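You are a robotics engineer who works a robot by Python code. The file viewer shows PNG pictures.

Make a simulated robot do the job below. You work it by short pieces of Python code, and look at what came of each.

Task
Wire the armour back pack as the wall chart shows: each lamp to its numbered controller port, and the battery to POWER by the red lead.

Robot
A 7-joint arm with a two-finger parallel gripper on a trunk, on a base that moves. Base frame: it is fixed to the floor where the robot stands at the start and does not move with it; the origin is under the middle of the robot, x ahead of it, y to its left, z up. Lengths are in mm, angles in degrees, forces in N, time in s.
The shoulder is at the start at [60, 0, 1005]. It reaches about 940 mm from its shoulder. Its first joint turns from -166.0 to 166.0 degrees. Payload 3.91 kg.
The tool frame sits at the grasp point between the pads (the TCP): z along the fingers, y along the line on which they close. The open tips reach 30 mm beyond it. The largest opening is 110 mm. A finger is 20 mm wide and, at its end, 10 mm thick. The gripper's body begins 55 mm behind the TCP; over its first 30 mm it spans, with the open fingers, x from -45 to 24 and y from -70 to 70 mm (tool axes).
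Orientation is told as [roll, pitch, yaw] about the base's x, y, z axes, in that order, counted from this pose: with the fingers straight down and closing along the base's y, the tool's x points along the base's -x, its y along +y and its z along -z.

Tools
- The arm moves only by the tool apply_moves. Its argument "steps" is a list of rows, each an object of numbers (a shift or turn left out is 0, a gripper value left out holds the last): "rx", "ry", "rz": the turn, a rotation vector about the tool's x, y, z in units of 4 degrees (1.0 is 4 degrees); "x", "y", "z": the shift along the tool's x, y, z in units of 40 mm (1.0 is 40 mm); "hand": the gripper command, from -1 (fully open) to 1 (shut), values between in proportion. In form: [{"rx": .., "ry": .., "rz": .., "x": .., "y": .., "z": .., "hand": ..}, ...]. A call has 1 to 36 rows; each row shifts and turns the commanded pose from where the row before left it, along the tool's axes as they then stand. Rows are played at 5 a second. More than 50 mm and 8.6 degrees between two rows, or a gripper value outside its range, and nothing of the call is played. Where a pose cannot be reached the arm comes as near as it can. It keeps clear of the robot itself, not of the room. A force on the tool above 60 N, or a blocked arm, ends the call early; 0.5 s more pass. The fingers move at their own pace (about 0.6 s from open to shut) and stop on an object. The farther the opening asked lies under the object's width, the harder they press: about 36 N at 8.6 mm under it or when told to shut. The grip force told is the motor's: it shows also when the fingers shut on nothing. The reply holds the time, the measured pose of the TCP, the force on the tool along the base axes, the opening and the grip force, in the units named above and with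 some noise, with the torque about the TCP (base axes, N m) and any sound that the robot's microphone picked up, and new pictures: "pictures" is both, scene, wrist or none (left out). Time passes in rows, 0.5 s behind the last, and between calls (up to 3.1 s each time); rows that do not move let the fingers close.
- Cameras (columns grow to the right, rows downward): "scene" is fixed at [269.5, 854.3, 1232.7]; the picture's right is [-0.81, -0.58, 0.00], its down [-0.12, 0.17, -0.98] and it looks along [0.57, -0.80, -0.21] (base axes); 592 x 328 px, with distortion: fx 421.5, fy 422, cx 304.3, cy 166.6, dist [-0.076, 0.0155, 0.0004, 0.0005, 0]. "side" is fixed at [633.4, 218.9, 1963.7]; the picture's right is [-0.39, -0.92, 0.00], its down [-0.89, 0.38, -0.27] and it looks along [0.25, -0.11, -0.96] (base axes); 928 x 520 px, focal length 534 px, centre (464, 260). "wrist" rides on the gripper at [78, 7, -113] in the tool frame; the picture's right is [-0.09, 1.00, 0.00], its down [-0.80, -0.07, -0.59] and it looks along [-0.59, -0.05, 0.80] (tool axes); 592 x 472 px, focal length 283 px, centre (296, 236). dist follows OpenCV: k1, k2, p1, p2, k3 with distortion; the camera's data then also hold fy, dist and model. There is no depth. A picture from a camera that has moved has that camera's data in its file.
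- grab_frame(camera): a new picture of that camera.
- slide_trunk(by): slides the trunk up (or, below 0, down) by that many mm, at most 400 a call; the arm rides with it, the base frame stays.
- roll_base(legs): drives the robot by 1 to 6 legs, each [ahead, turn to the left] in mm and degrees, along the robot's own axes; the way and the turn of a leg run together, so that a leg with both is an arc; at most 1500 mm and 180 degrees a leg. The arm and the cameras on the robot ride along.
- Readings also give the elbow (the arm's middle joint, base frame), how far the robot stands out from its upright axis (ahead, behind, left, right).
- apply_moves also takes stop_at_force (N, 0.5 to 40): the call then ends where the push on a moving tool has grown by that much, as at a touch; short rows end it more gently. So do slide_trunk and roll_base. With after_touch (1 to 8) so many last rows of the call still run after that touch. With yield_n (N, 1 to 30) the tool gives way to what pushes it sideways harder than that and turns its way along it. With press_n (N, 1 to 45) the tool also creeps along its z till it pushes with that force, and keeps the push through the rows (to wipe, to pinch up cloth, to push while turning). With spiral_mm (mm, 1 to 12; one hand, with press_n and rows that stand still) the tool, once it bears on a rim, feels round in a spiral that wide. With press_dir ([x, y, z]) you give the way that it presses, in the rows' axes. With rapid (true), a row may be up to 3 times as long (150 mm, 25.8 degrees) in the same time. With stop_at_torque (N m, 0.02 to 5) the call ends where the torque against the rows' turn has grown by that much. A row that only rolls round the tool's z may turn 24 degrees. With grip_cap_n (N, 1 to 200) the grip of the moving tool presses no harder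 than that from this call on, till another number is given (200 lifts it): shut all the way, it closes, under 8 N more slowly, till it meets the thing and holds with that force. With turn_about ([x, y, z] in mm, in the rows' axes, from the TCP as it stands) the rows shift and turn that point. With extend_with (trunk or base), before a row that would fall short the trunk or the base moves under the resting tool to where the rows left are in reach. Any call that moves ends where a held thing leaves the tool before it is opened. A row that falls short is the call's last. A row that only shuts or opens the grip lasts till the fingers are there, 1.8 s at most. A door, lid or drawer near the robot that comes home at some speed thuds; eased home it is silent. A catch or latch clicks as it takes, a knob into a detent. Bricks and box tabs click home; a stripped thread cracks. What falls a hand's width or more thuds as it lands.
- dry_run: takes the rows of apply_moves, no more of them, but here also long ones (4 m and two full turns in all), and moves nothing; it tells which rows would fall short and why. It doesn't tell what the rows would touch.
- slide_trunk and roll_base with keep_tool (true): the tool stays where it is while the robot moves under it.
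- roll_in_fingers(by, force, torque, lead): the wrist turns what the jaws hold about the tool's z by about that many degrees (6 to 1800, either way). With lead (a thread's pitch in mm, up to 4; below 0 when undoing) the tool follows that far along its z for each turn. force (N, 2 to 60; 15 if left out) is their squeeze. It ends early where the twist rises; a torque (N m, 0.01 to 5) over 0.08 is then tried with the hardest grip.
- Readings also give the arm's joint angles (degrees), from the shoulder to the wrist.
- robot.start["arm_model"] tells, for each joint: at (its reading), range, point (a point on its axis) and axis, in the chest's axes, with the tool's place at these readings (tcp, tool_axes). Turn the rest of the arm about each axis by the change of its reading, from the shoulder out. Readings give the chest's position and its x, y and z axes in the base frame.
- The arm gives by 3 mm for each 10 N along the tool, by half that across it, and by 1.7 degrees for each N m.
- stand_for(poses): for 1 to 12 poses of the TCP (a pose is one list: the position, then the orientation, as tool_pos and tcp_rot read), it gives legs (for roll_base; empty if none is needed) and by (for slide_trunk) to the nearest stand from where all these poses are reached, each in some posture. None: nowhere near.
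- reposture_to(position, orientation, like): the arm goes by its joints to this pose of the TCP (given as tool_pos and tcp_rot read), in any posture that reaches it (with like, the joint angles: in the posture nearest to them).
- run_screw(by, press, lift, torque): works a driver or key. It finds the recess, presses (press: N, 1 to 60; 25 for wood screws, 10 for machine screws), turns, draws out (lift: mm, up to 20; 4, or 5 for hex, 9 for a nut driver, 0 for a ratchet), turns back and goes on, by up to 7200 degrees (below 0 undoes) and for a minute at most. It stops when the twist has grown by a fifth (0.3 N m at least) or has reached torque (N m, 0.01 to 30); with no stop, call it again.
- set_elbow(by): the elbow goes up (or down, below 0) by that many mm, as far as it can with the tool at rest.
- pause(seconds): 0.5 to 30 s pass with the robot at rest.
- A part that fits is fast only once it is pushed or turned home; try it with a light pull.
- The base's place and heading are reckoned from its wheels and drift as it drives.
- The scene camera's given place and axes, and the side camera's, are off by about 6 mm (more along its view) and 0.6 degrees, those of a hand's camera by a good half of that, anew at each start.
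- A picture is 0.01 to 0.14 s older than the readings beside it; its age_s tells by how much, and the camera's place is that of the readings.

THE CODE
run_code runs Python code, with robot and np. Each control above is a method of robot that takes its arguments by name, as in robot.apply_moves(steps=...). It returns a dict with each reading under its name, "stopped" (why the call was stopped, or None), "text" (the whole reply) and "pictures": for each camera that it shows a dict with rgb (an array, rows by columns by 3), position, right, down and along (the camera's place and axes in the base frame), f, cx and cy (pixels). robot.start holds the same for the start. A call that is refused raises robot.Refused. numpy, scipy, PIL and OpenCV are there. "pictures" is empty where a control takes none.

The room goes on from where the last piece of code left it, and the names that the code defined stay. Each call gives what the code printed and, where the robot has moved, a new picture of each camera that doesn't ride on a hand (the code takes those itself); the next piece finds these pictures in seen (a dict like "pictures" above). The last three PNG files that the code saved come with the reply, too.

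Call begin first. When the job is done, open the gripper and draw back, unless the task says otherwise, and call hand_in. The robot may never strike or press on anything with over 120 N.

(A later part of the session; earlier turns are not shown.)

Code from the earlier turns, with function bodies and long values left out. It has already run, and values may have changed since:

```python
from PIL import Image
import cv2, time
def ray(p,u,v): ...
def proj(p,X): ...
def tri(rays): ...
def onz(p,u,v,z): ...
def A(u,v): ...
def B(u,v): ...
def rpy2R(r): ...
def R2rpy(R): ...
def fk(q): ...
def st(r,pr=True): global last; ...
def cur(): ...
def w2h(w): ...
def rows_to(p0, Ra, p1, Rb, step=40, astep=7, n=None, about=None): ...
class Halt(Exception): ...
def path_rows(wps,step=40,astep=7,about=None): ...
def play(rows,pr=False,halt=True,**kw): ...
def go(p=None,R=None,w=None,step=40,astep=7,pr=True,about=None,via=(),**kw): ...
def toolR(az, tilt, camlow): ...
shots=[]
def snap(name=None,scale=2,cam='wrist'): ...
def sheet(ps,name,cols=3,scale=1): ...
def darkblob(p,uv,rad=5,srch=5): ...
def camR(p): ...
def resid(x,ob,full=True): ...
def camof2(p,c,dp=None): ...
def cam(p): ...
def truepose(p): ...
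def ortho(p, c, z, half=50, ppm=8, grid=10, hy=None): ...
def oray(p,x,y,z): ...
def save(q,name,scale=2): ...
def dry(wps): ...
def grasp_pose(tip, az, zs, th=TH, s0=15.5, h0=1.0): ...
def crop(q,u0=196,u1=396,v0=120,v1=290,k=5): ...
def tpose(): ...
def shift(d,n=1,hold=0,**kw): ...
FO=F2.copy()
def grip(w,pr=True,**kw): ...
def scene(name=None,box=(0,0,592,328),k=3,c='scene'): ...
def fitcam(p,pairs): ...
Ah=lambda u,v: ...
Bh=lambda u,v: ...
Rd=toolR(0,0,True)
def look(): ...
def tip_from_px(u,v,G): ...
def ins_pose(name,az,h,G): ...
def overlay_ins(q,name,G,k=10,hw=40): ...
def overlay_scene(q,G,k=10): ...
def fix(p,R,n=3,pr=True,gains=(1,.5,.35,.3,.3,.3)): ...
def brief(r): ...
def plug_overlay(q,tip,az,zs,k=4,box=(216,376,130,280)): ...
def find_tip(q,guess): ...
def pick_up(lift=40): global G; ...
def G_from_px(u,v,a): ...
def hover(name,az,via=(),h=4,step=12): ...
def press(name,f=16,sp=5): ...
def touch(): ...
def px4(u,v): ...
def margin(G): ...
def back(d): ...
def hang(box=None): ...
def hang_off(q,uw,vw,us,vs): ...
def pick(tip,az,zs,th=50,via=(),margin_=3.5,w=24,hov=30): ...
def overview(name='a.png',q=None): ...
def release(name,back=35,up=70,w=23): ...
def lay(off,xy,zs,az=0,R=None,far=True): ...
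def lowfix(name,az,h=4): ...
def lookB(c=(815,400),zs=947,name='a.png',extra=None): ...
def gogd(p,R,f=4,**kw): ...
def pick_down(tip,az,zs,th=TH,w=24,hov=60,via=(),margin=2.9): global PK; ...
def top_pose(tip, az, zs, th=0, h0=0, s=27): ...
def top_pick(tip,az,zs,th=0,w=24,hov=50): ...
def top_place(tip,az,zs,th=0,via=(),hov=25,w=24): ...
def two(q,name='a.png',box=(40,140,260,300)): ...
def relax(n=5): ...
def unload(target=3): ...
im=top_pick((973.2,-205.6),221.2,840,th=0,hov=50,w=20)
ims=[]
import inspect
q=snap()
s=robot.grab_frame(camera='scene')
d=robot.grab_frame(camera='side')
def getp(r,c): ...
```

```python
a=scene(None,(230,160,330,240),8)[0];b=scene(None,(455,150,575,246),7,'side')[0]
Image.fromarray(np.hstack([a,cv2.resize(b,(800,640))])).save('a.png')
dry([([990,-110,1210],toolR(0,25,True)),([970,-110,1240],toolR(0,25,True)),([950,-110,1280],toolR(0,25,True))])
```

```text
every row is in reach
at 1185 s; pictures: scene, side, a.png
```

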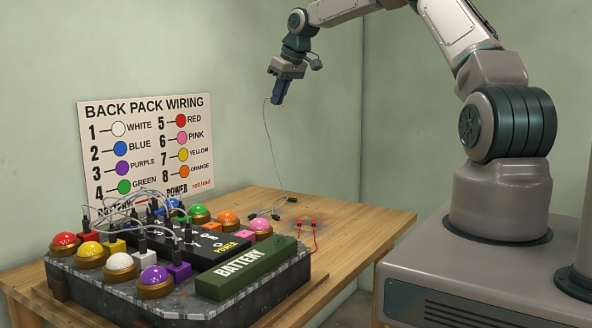

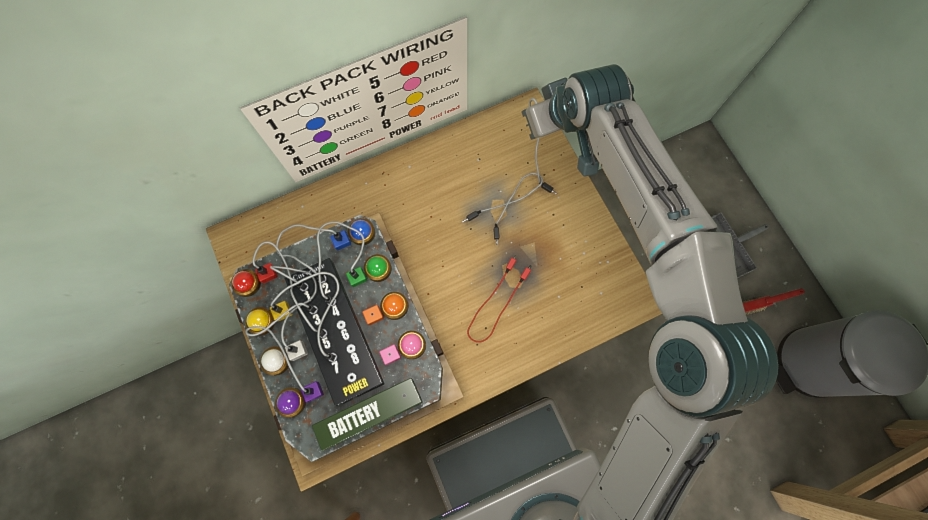

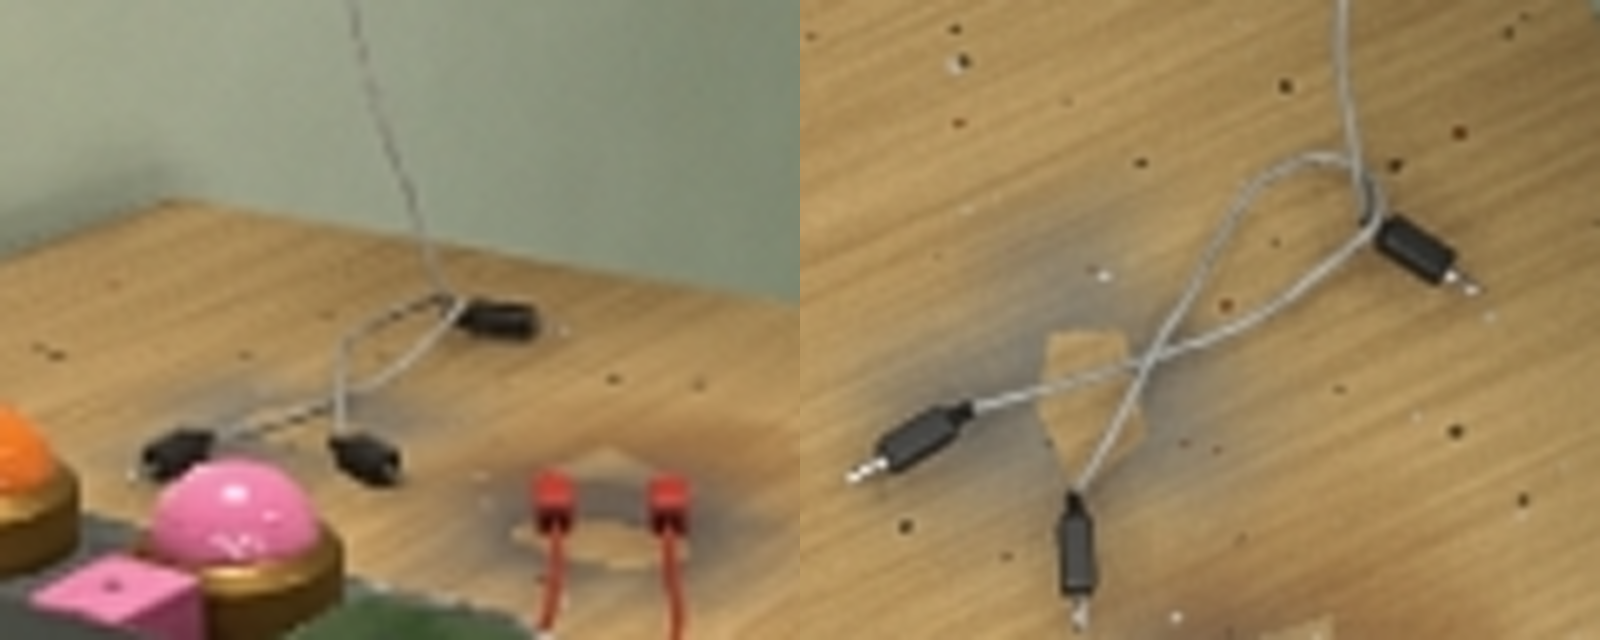

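```python
R25=toolR(0,25,True)
r=gogd([995,-50,1200],R25,step=6);st(r)
ims=[scene(None,(230,140,330,240),6)[0]]
r=gogd([985,-40,1250],R25,step=6);st(r)
ims.append(scene(None,(230,140,330,240),6)[0])
ims.append(scene(None,(455,140,575,260),5,'side')[0])
sheet(ims,'a.png',3)
```

```text
t 1187.0 pos [993.0, -50.4, 1200.7] rot [0.1, -25.3, -0.2] F [-0.6, -0.1, -0.3] w 10.7 g 36.0 q [51.7, 38.6, 47.0, 75.7, -25.9, 52.2, -4.6]  
t 1189.6 pos [985.6, -38.7, 1249.0] rot [0.1, -25.2, -0.2] F [-0.3, -0.1, -0.2] w 10.7 g 35.8 q [52.4, 35.8, 49.9, 72.8, -24.9, 58.0, -4.3]
at 1190 s; pictures: scene, side, a.png
```

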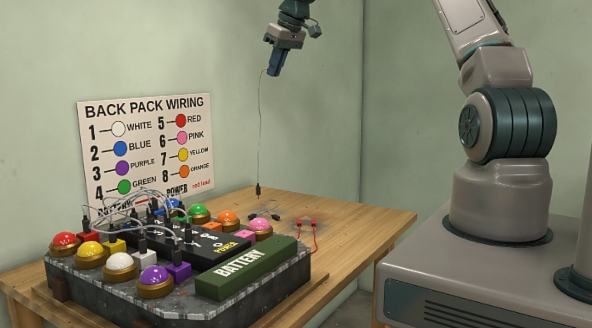

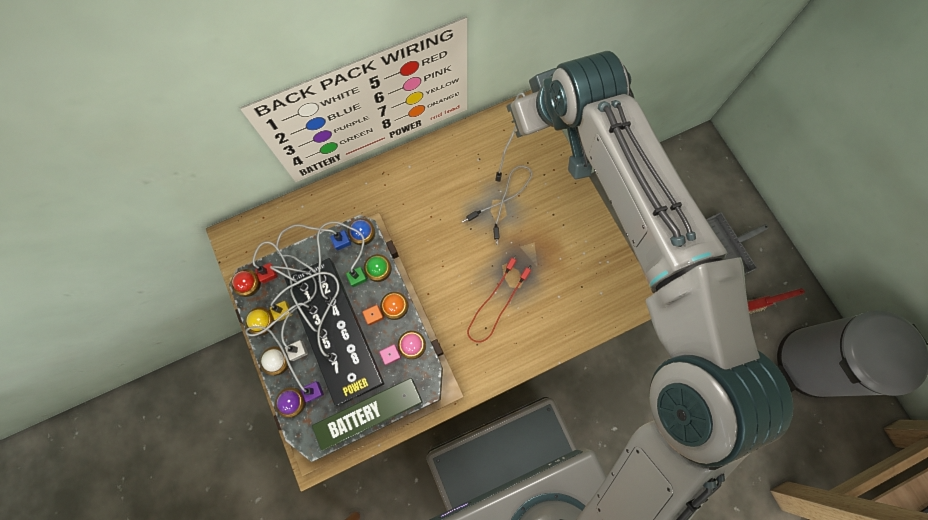

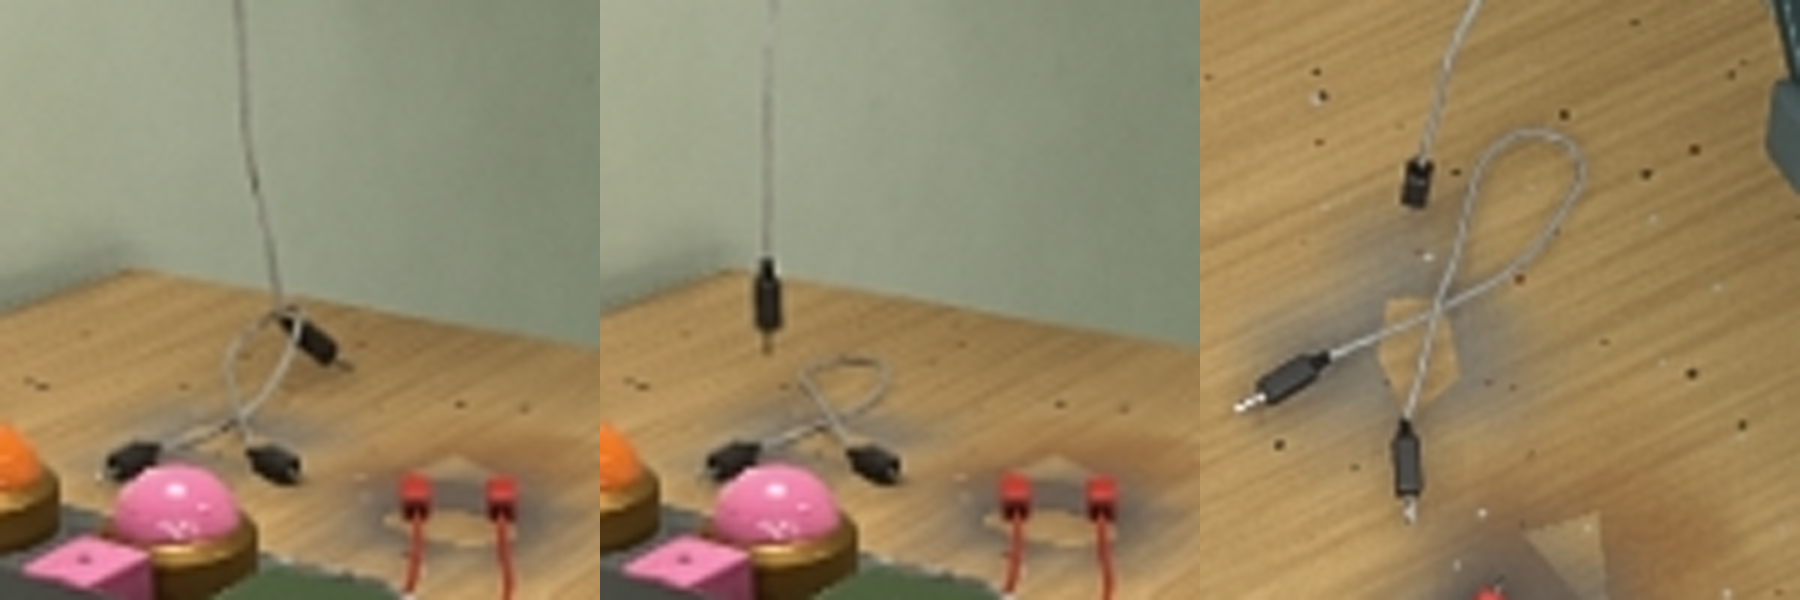

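```python
go([930,-140,1255],R25,step=8,pr=False);robot.pause(seconds=2)
ims=[scene(None,(200,60,420,280),3)[0]]
go([920,-140,1200],R25,step=6,pr=False)
go([860,-135,1160],toolR(0,15,True),step=8,pr=False)
go([800,-125,1060],toolR(0,5,True),step=10,pr=False)
ims.append(scene(None,(200,60,420,280),3)[0])
sheet(ims,'a.png',2)
print(top_pose((730,-110),180,840), cur())
```

```text
(array([ 755.77, -110.85,  868.39]), array([[-1.,  0.,  0.],
       [ 0.,  1.,  0.],
       [ 0.,  0., -1.]])) (array([ 799.9, -124.8, 1060.8]), array([[-1.  , -0.  ,  0.09],
       [-0.  ,  1.  , -0.  ],
       [-0.09, -0.  , -1.  ]]))
at 1204 s; pictures: scene, side, a.png
```

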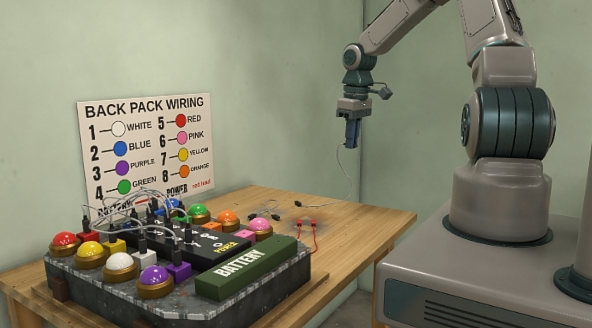

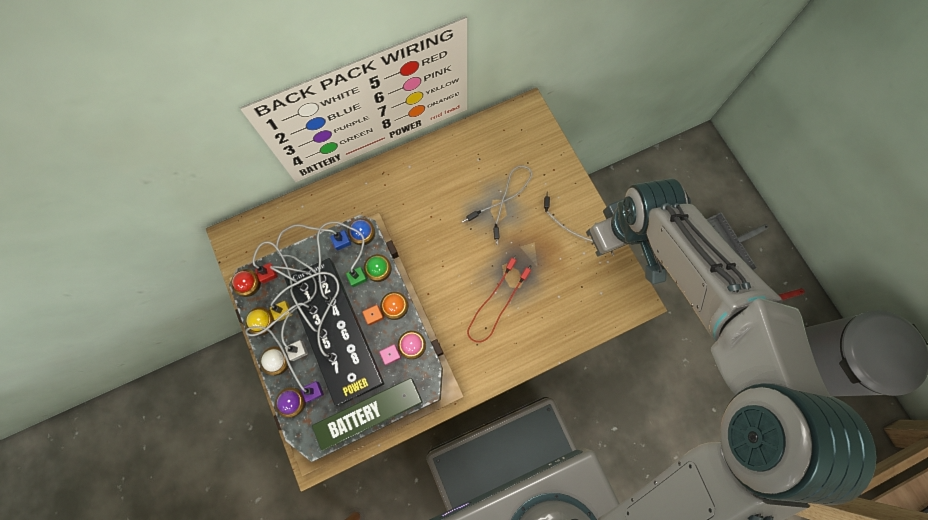

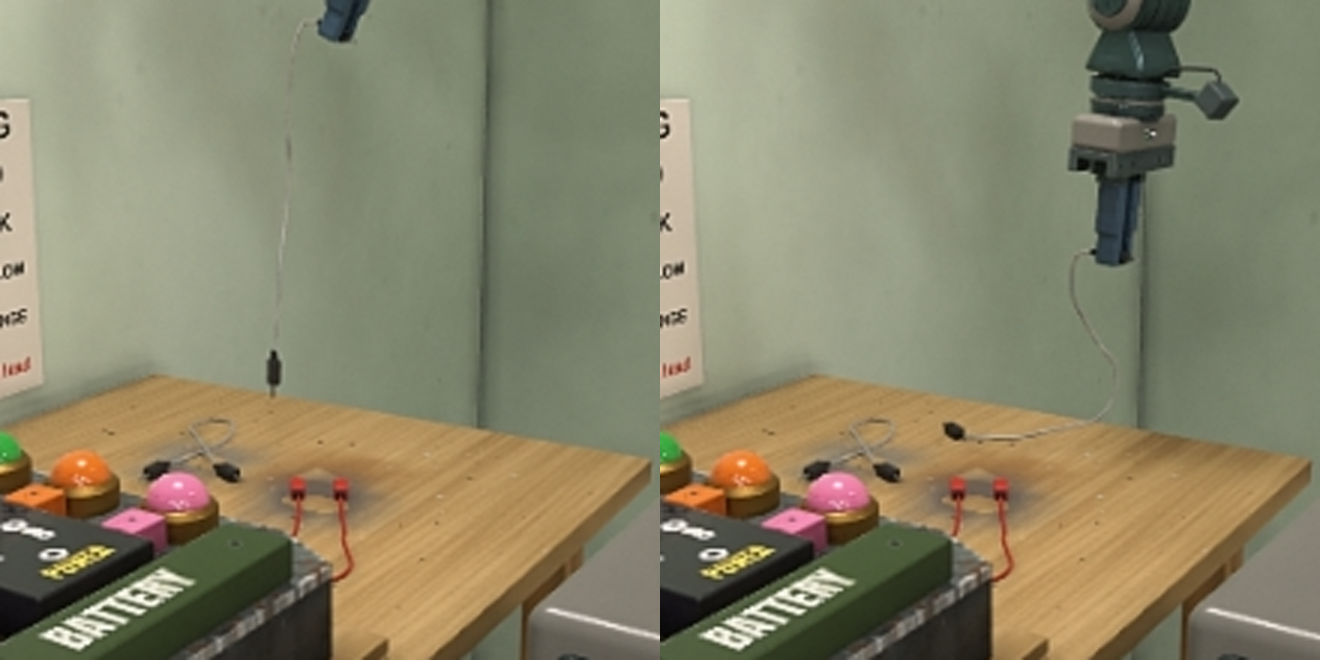

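```python
go([750,-100,960],Rd,step=10,pr=False)
q=top_place((690,-70),170,840,w=60,hov=30)
Image.fromarray(np.hstack([ortho(q,(720,-75),846,50,7),cv2.resize(scene(None,(500,170,680,350),4,'side')[0],(700,700))])).save('a.png')
```

```text
off by 3.1 mm 0.4 deg
  off by 3.2 mm 0.1 deg
t 1210.8 pos [716.6, -75.9, 870.3] rot [-0.1, 0.1, -10.0] F [0.2, 0.0, 1.0] w 10.7 g 36.2 q [54.7, 45.5, 20.6, 120.5, -43.6, 21.4, 12.7] STOP stopped in row 5: the force on the tool changed by as much as was asked; the commanded pose now lies on the row's line, as far along as the tool got
t 1211.5 pos [716.3, -75.8, 870.6] rot [-0.1, 0.1, -10.0] F [0.0, 0.2, -0.6] w 60.2 g 0.1 q [54.6, 45.4, 20.5, 120.7, -43.7, 21.3, 12.7]
at 1214 s; pictures: scene, side, a.png
```

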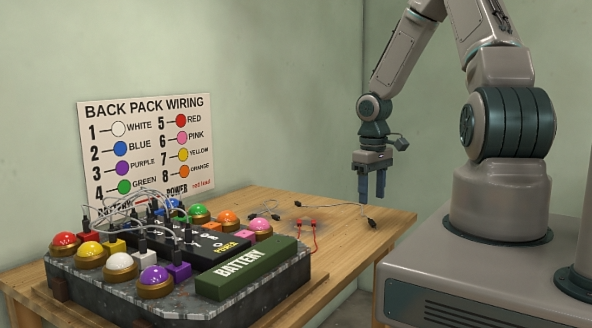

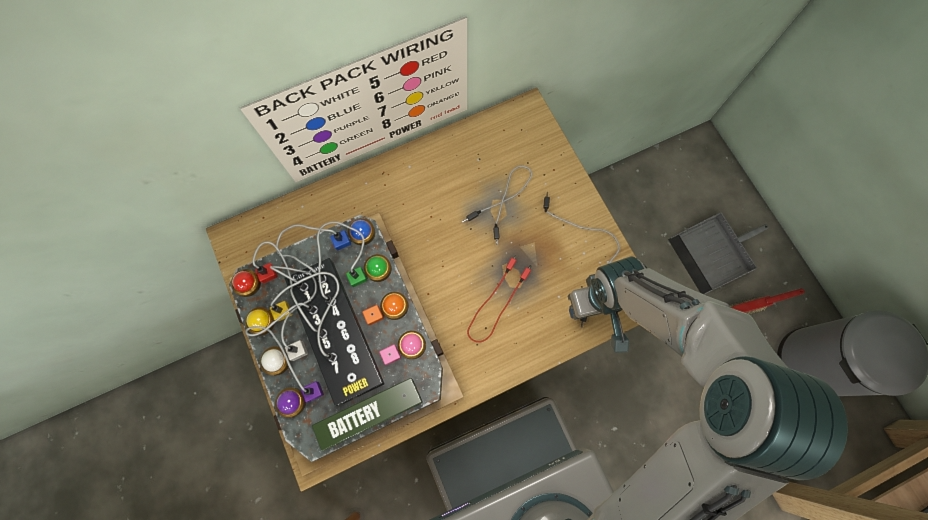

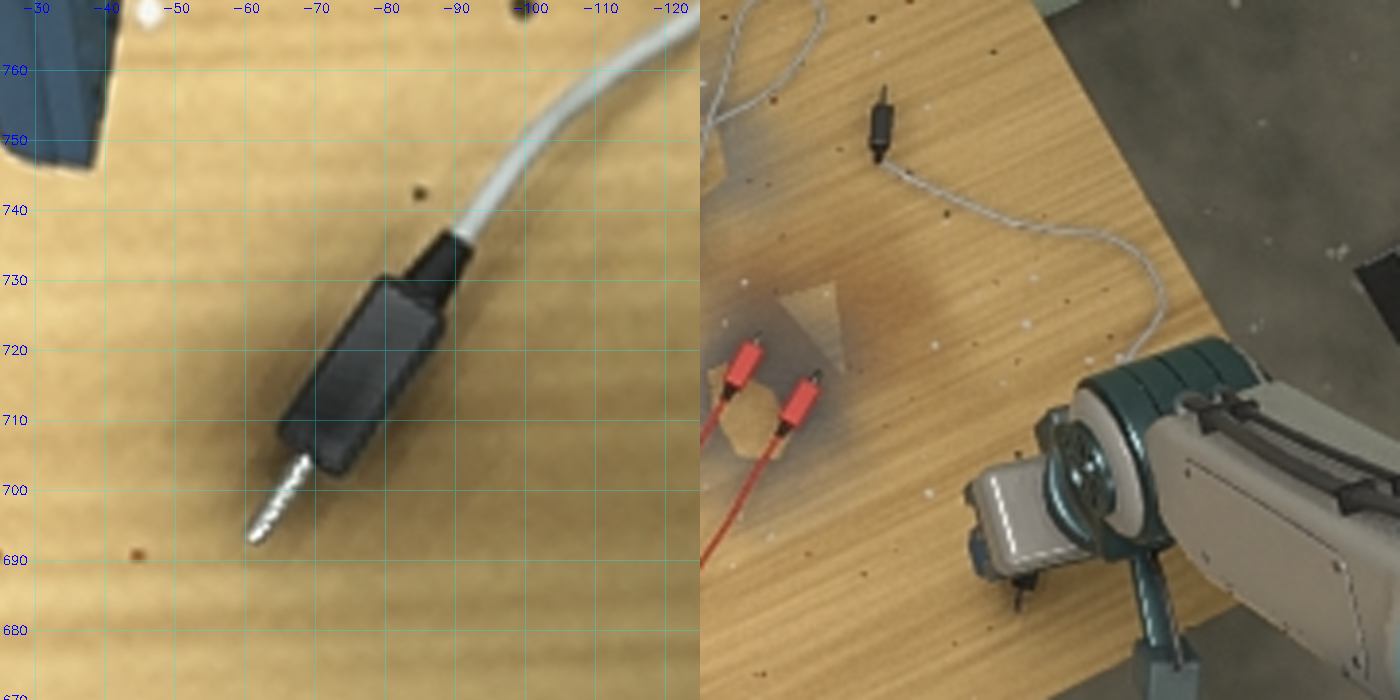

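```python
go([760,0,1080],Rd,step=25,pr=False);go([860,130,1130],Rd,step=25,pr=False);q=snap()
Image.fromarray(ortho(q,(830,130),843,200,3,20)).save('a.png')
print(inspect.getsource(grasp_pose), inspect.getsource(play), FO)
```

```text
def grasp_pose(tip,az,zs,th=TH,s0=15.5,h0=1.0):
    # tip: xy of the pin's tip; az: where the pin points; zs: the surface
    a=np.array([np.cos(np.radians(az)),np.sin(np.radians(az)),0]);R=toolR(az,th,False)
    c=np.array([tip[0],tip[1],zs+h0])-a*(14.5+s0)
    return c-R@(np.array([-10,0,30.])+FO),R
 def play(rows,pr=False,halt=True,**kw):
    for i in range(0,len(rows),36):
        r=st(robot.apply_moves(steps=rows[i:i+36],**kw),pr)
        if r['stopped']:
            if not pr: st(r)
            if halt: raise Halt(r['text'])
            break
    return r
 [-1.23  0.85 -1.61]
at 1217 s; pictures: scene, side, a.png
```

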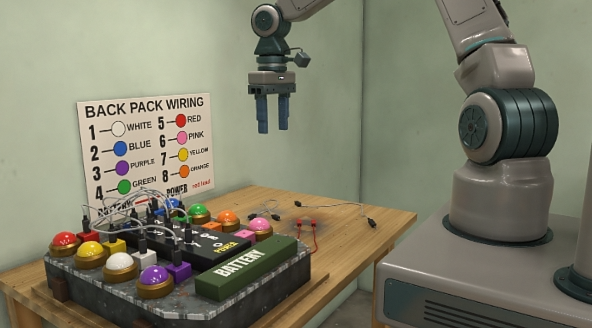

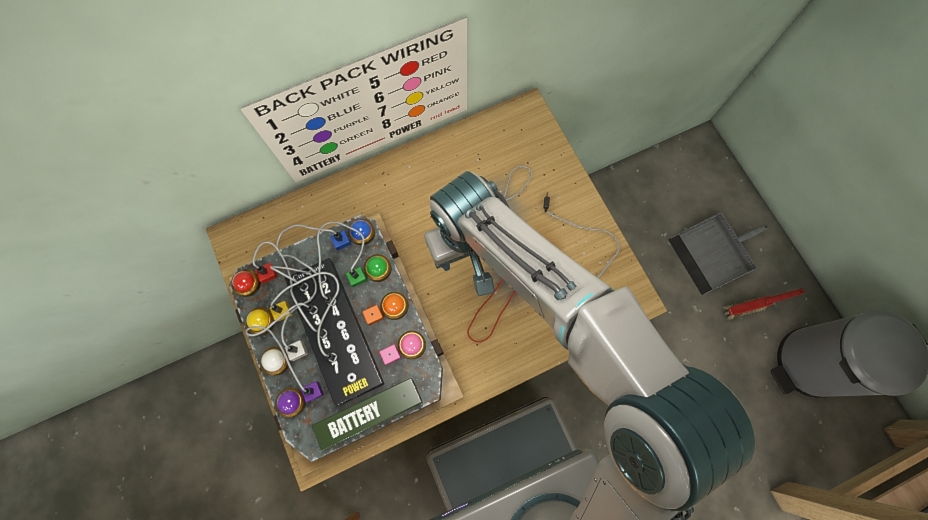

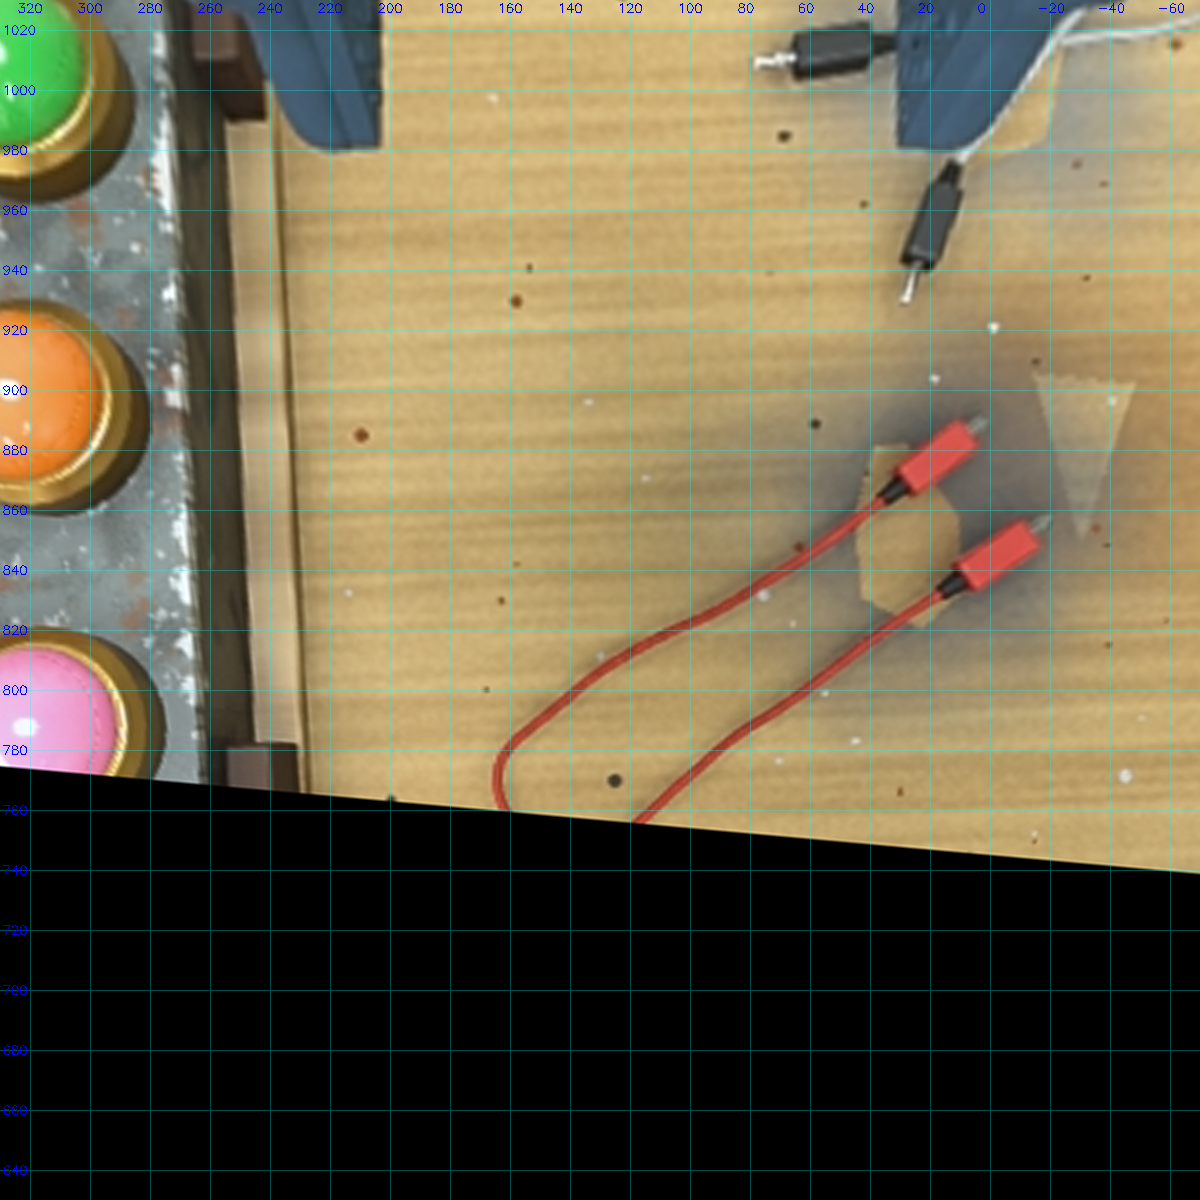

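```python
im=pick((692.7,-61.0),145,840,th=54,via=[([800,-50,1050],toolR(160,25,False))],margin_=4)
Image.fromarray(np.hstack([im,cv2.resize(scene(None,(320,150,440,260),5)[0],(640,600))])).save('a.png')
```

```text
off by 6.5 mm 0.6 deg
 fix err [ 1.27 -0.67 -0.54] 0.49 q [51.2, 71.4, 24.0, 73.9, -18.4, 93.9, 14.2]
t 1227.8 pos [733.0, -90.1, 865.4] rot [-0.5, 54.0, -35.9] F [0.8, -0.1, 0.8] w 24.5 g 0.3 q [50.9, 72.7, 23.6, 73.2, -18.6, 93.3, 14.0] STOP stopped in row 11: the force on the tool changed by as much as was asked; the commanded pose now lies on the row's line, as far along as the tool got
 touch True corner h 0.07 d [ 1.92 -0.19  0.06]
at 1228 s; pictures: scene, side, a.png
```

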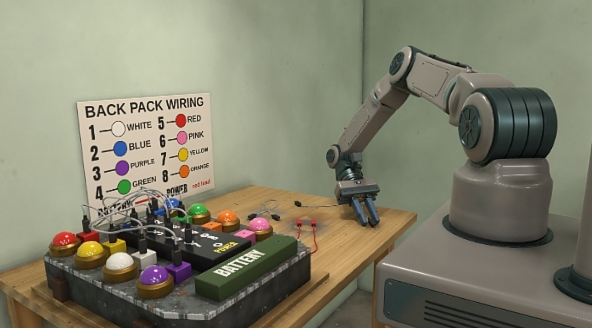

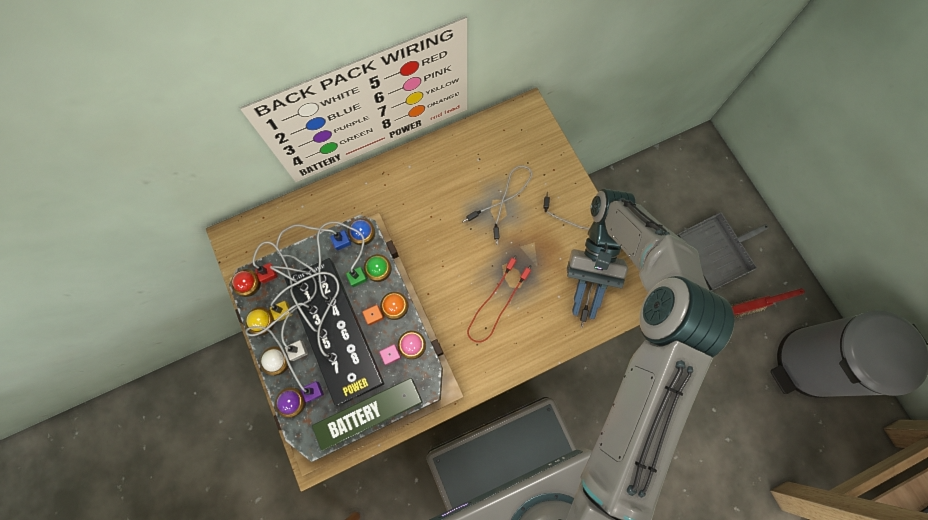

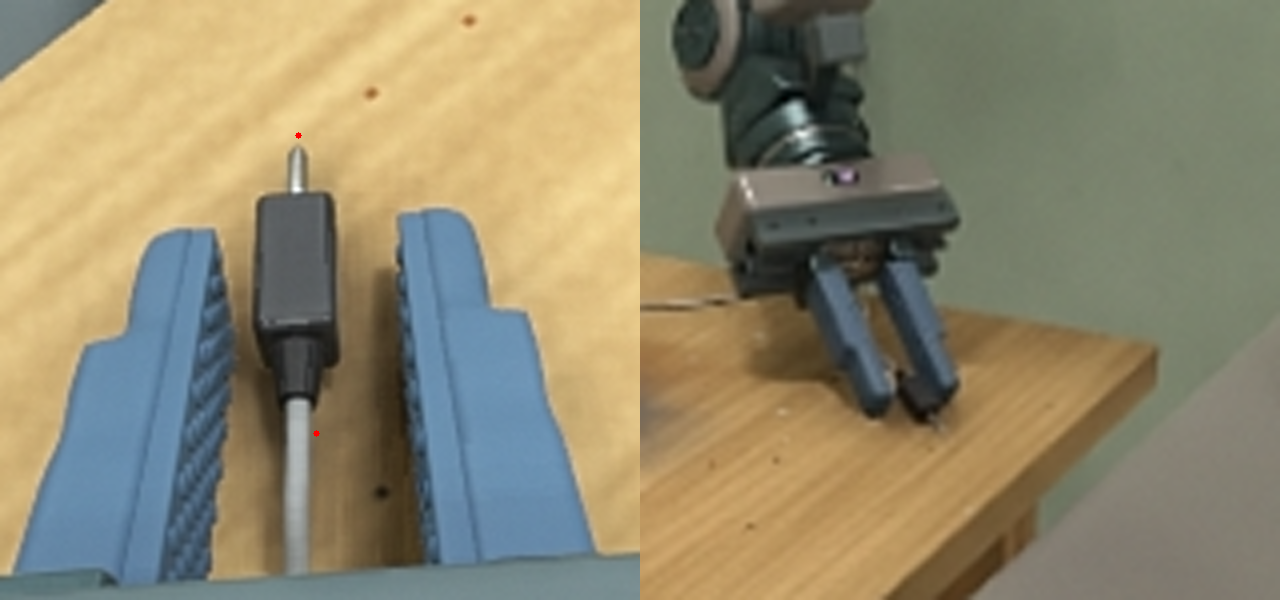

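```python
qn=PK['q']
qt=[s for s in shots if abs(s['tp'][2]-940)<4 and abs(s['tp'][0]-716)<4][-1]
for nm,xy,uv in (('tip',(692.5,-60.7),(298,145)),('boot',(735.5,-91),(296,400))):
    u=proj(cam(qt),[xy[0],xy[1],846.])
    X,e=tri([ray(cam(qt),*u),ray(cam(qn),*px4(*uv))]);print(nm,X.round(1),np.round(e,2))
Image.fromarray(scene(None,(340,185,400,235),14)[0]).save('a.png')
```

```text
tip [692.9 -61.1 843.9] [0.35 0.35]
boot [730.4 -89.3 856.8] [0.3 0.3]
at 1228 s; pictures: a.png
```

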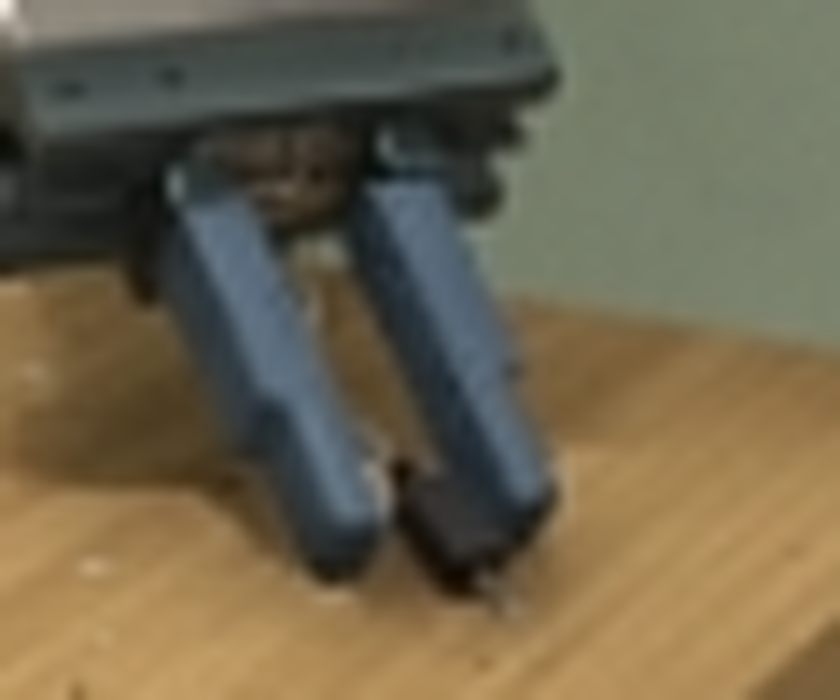

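```python
tp,tR=truepose(qn)
Xt=np.array([692.9,-61.1,843.9]);Xb=np.array([730.4,-89.3,856.8])
tt=tR.T@(Xt-tp);aa=tR.T@(Xt-Xb);print(tt,aa/np.linalg.norm(aa));aa[1]=0;aa/=np.linalg.norm(aa)
PK['tip']=tt;PK['a']=aa
print('margin',margin(dict(tip=tt,a=aa)),'phi',np.degrees(np.arctan2(aa[0],aa[2])))
ims=pick_up(40);sheet(ims,'a.png',2)
```

```text
[10.46 -0.27 51.8 ] [0.35 0.03 0.94]
margin 8.209249047205756 phi 20.575877935833194
t 1228.8 pos [732.9, -90.2, 865.4] rot [0.3, 54.0, -35.1] F [-0.1, -0.1, -0.2] w 10.8 g 36.2 q [51.1, 72.6, 23.7, 73.3, -18.5, 93.1, 13.7]  
{'tip': array([10.46,  1.1 , 51.8 ]), 'a': array([0.35, 0.  , 0.94])} [292.7  165.34] w 10.8
at 1231 s; pictures: scene, side, a.png
```

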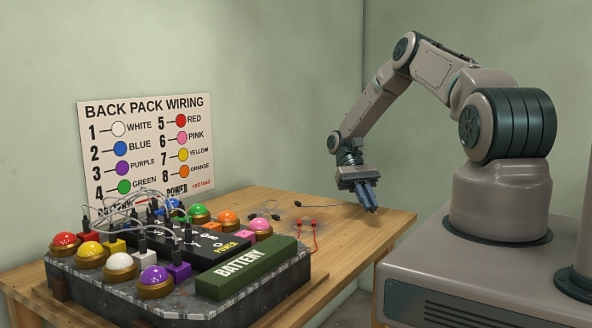

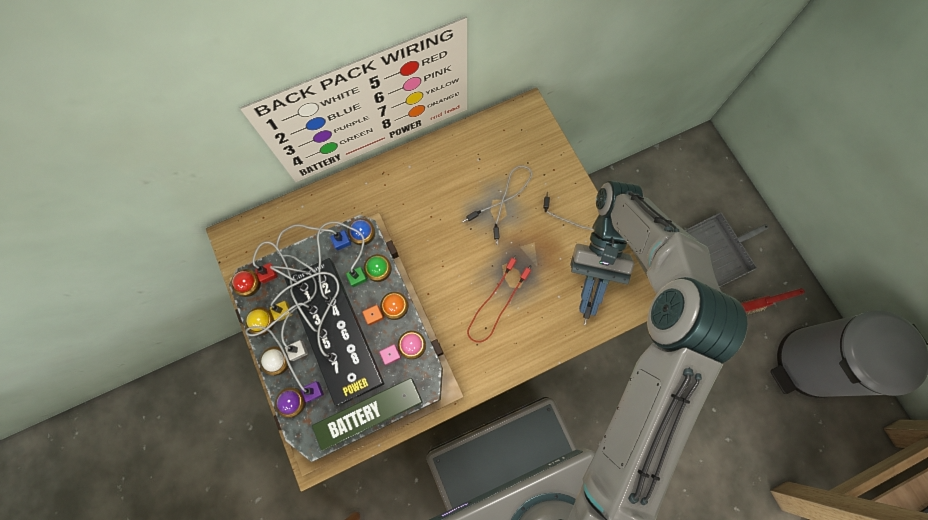

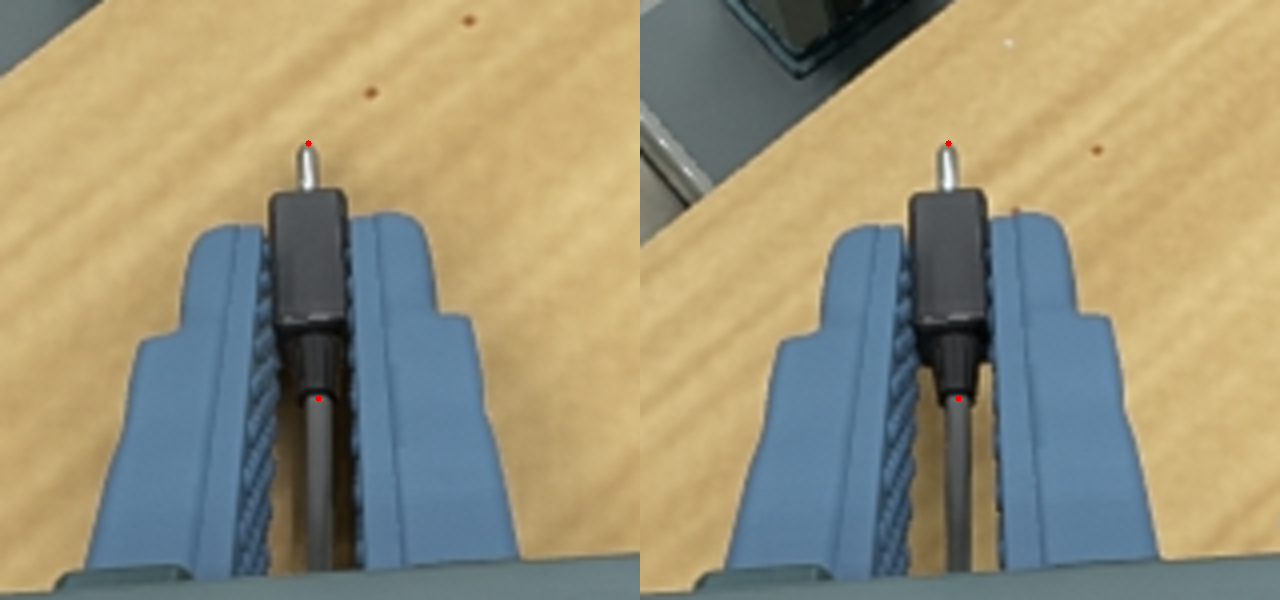

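```python
go([800,-110,1050],toolR(160,25,False),step=15,astep=4,pr=False)
go([880,-110,1220],Rd,step=15,astep=4,pr=False)
go([860,-90,1300],Rd,step=10,pr=False)
go([770,175,1290],Rd,step=12)
q,im=hang();Image.fromarray(im).save('a.png')
```

```text
off by 3.6 mm 0.4 deg
t 1243.9 pos [769.5, 176.5, 1291.1] rot [0.0, 0.2, -0.2] F [0.1, 0.0, 0.6] w 10.8 g 36.5 q [51.7, 1.8, 52.2, 100.4, -1.5, 78.8, 2.0]
at 1248 s; pictures: scene, side, a.png
```

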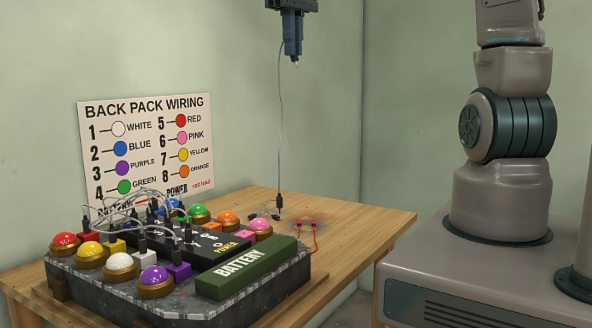

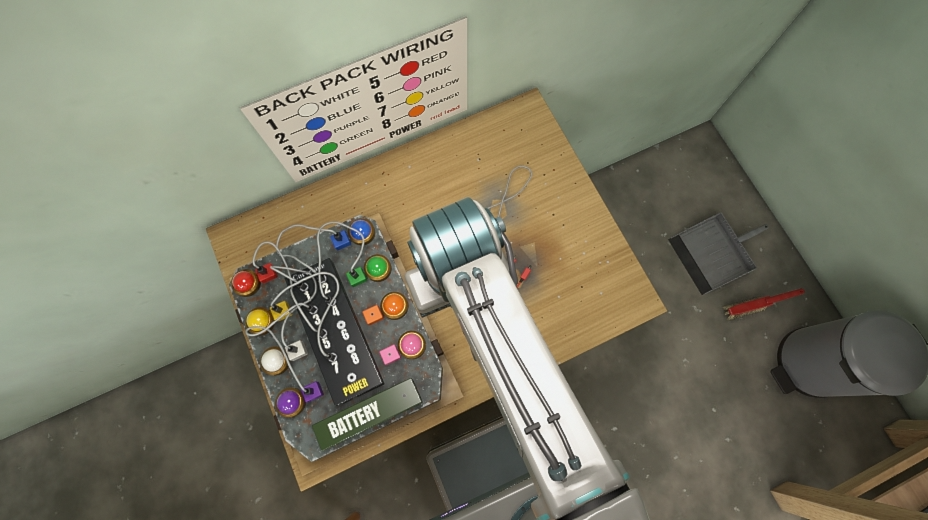

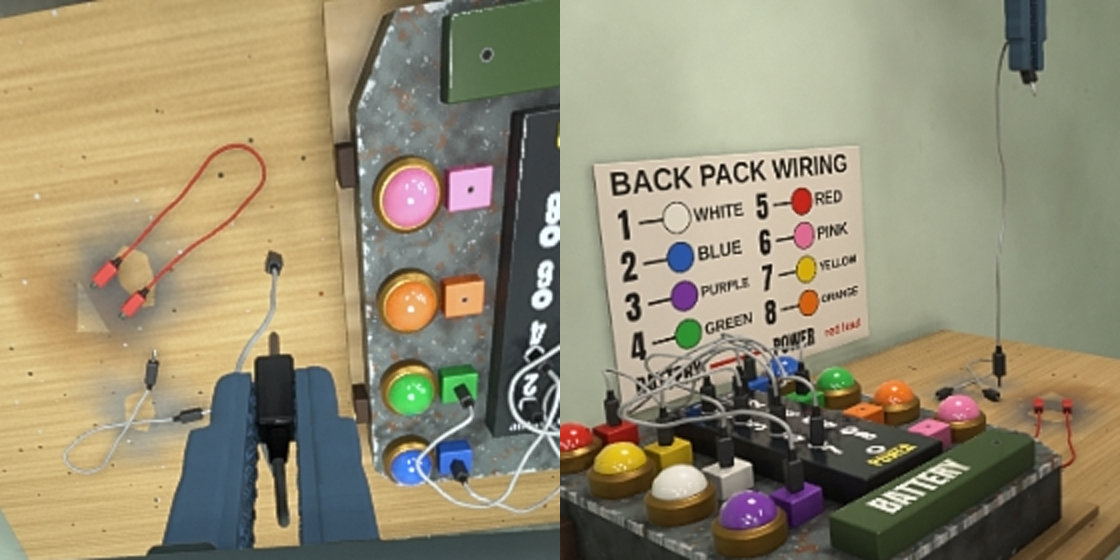

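```python
off=hang_off(q,274,262,999,362)
q=lay(off,(800,168),840,az=-22)
print(cur()[0])
Image.fromarray(np.hstack([ortho(q,(850,150),846,100,3.5,20),cv2.resize(scene(None,(180,60,380,260),4)[0],(700,700),interpolation=cv2.INTER_AREA)])).save('a.png')
```

```text
B [817.26 168.36 955.54] [0.9 0.9] off [  46.91   -7.94 -361.81]
  off by 3.4 mm 0.2 deg
[ 910.2  109.6 1110.3]
at 1265 s; pictures: scene, side, a.png
```

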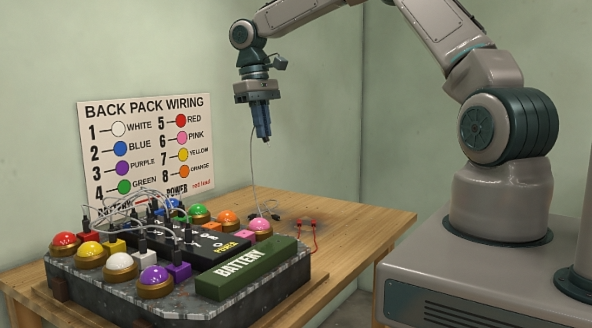

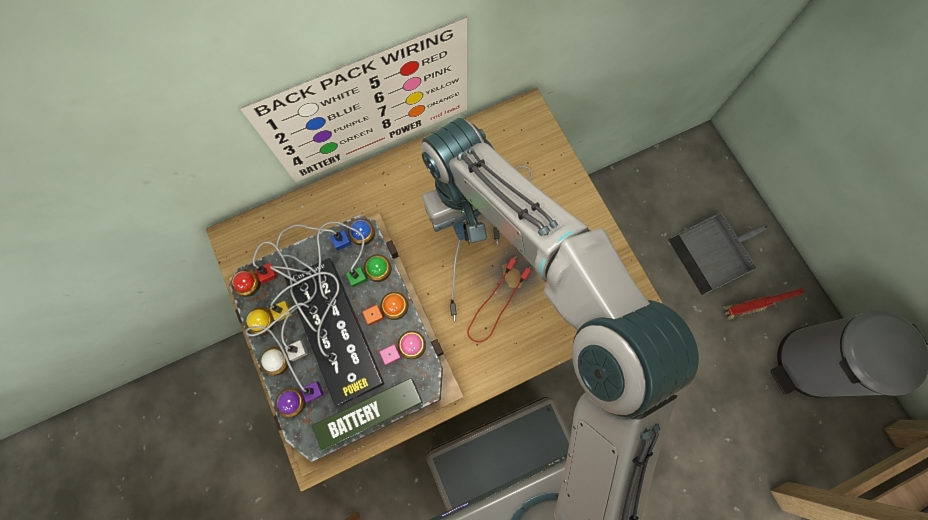

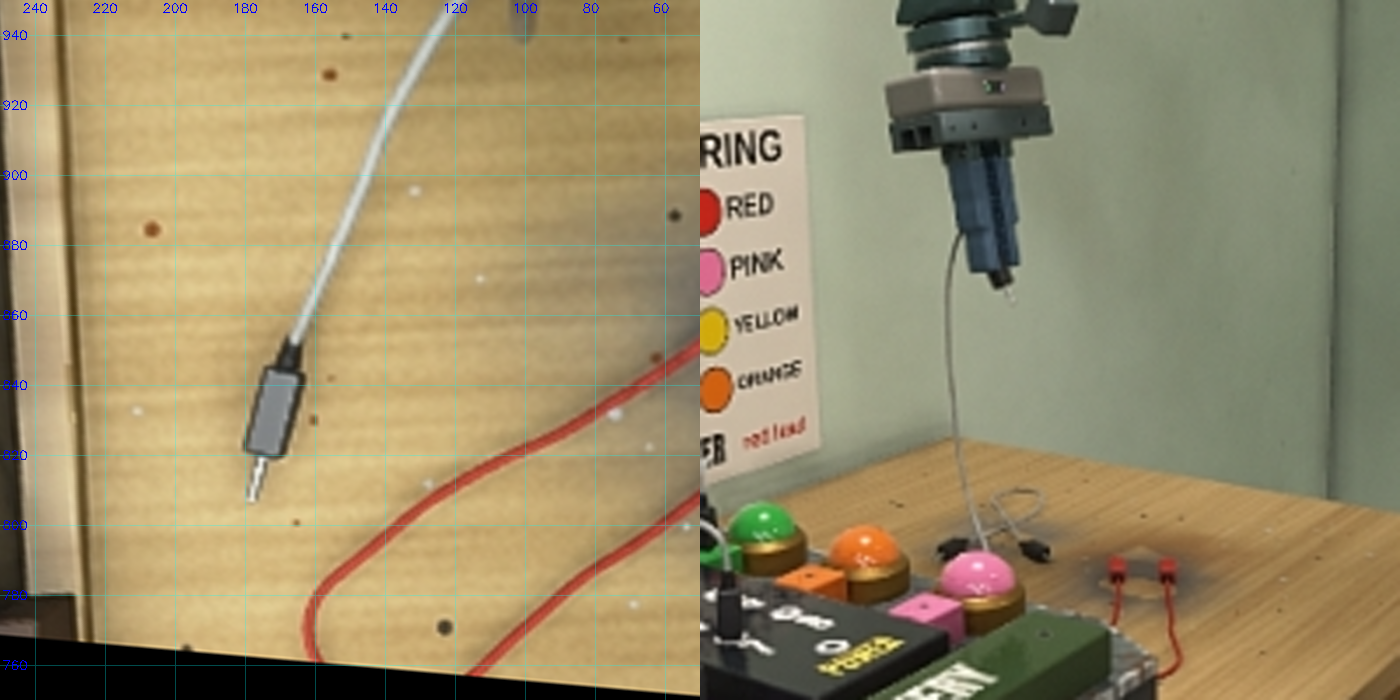

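```python
Rv=toolR(-15,10,True)
q=hover('pink',-25,via=[([900,160,1050],toolR(0,0,True)),([850,260,1045],Rv)],step=8)
```

```text
fix err [-0.66  0.07  1.06] 0.21 q [-10.8, 24.6, 18.8, 129.5, -61.6, 27.4, 109.1]
 tip-hole [-0.58  0.15  5.07]
at 1277 s; pictures: scene, side, a.png
```

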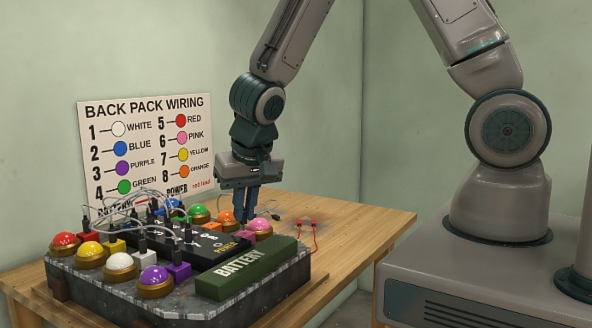

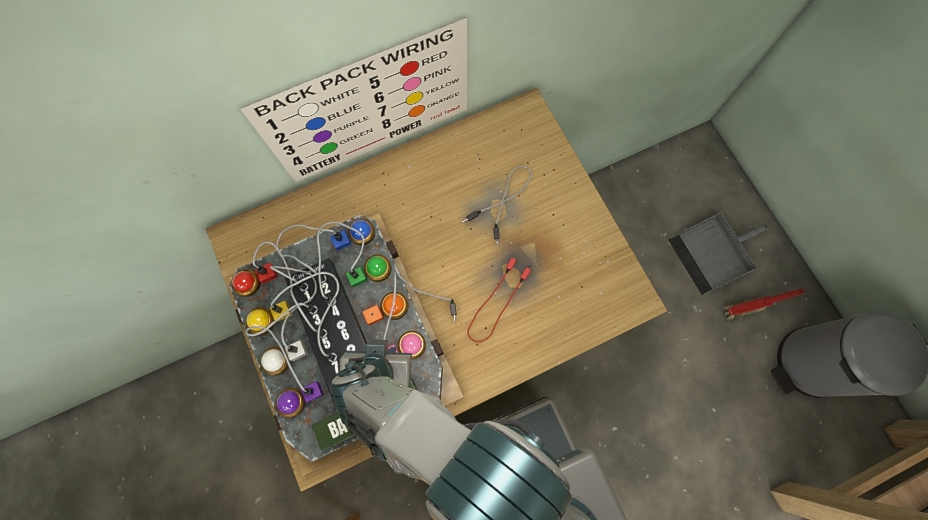

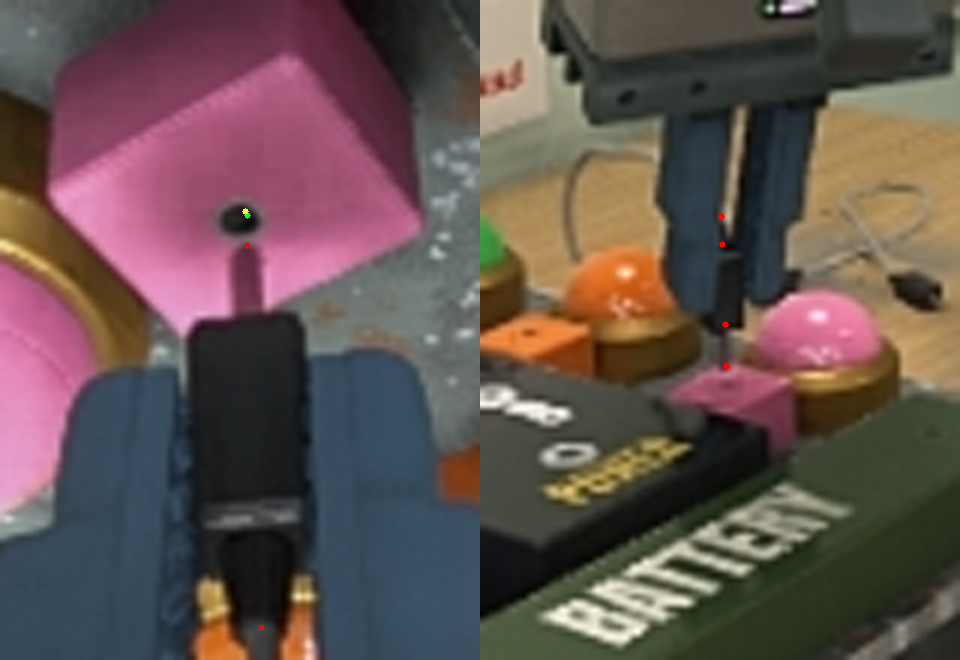

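```python
shift((0.6,-1.0,-1.5))
r=press('pink')
```

```text
t 1281.3 pos [772.3, 324.3, 978.3] rot [-0.2, -20.8, -25.0] F [-1.5, -0.9, 1.0] w 10.8 g 36.0 q [-13.6, 27.0, 15.9, 129.8, -66.4, 26.1, 114.4] STOP stopped in row 10: it sank and bears again, or is held from two sides; the commanded pose is now the measured one
['force: [-1.5, -0.9, 1.0]', 'mean force: [-1.19, 0.37, 5.6]', 'torque: [-0.05, 0.07, -0.03]', 'gripper_width: 10.8', 'grip_force: 36.0', 'the tool went since the first touch: [-0.4, 0.4, -11.8]', 'heard: snap', 'stopped in row 10: it sank and bears again, or is held from two sides; the commanded pose is now the measured one']
 tip-hole [ -1.39   1.03 -13.52]
at 1282 s; pictures: scene, side, b.png
```

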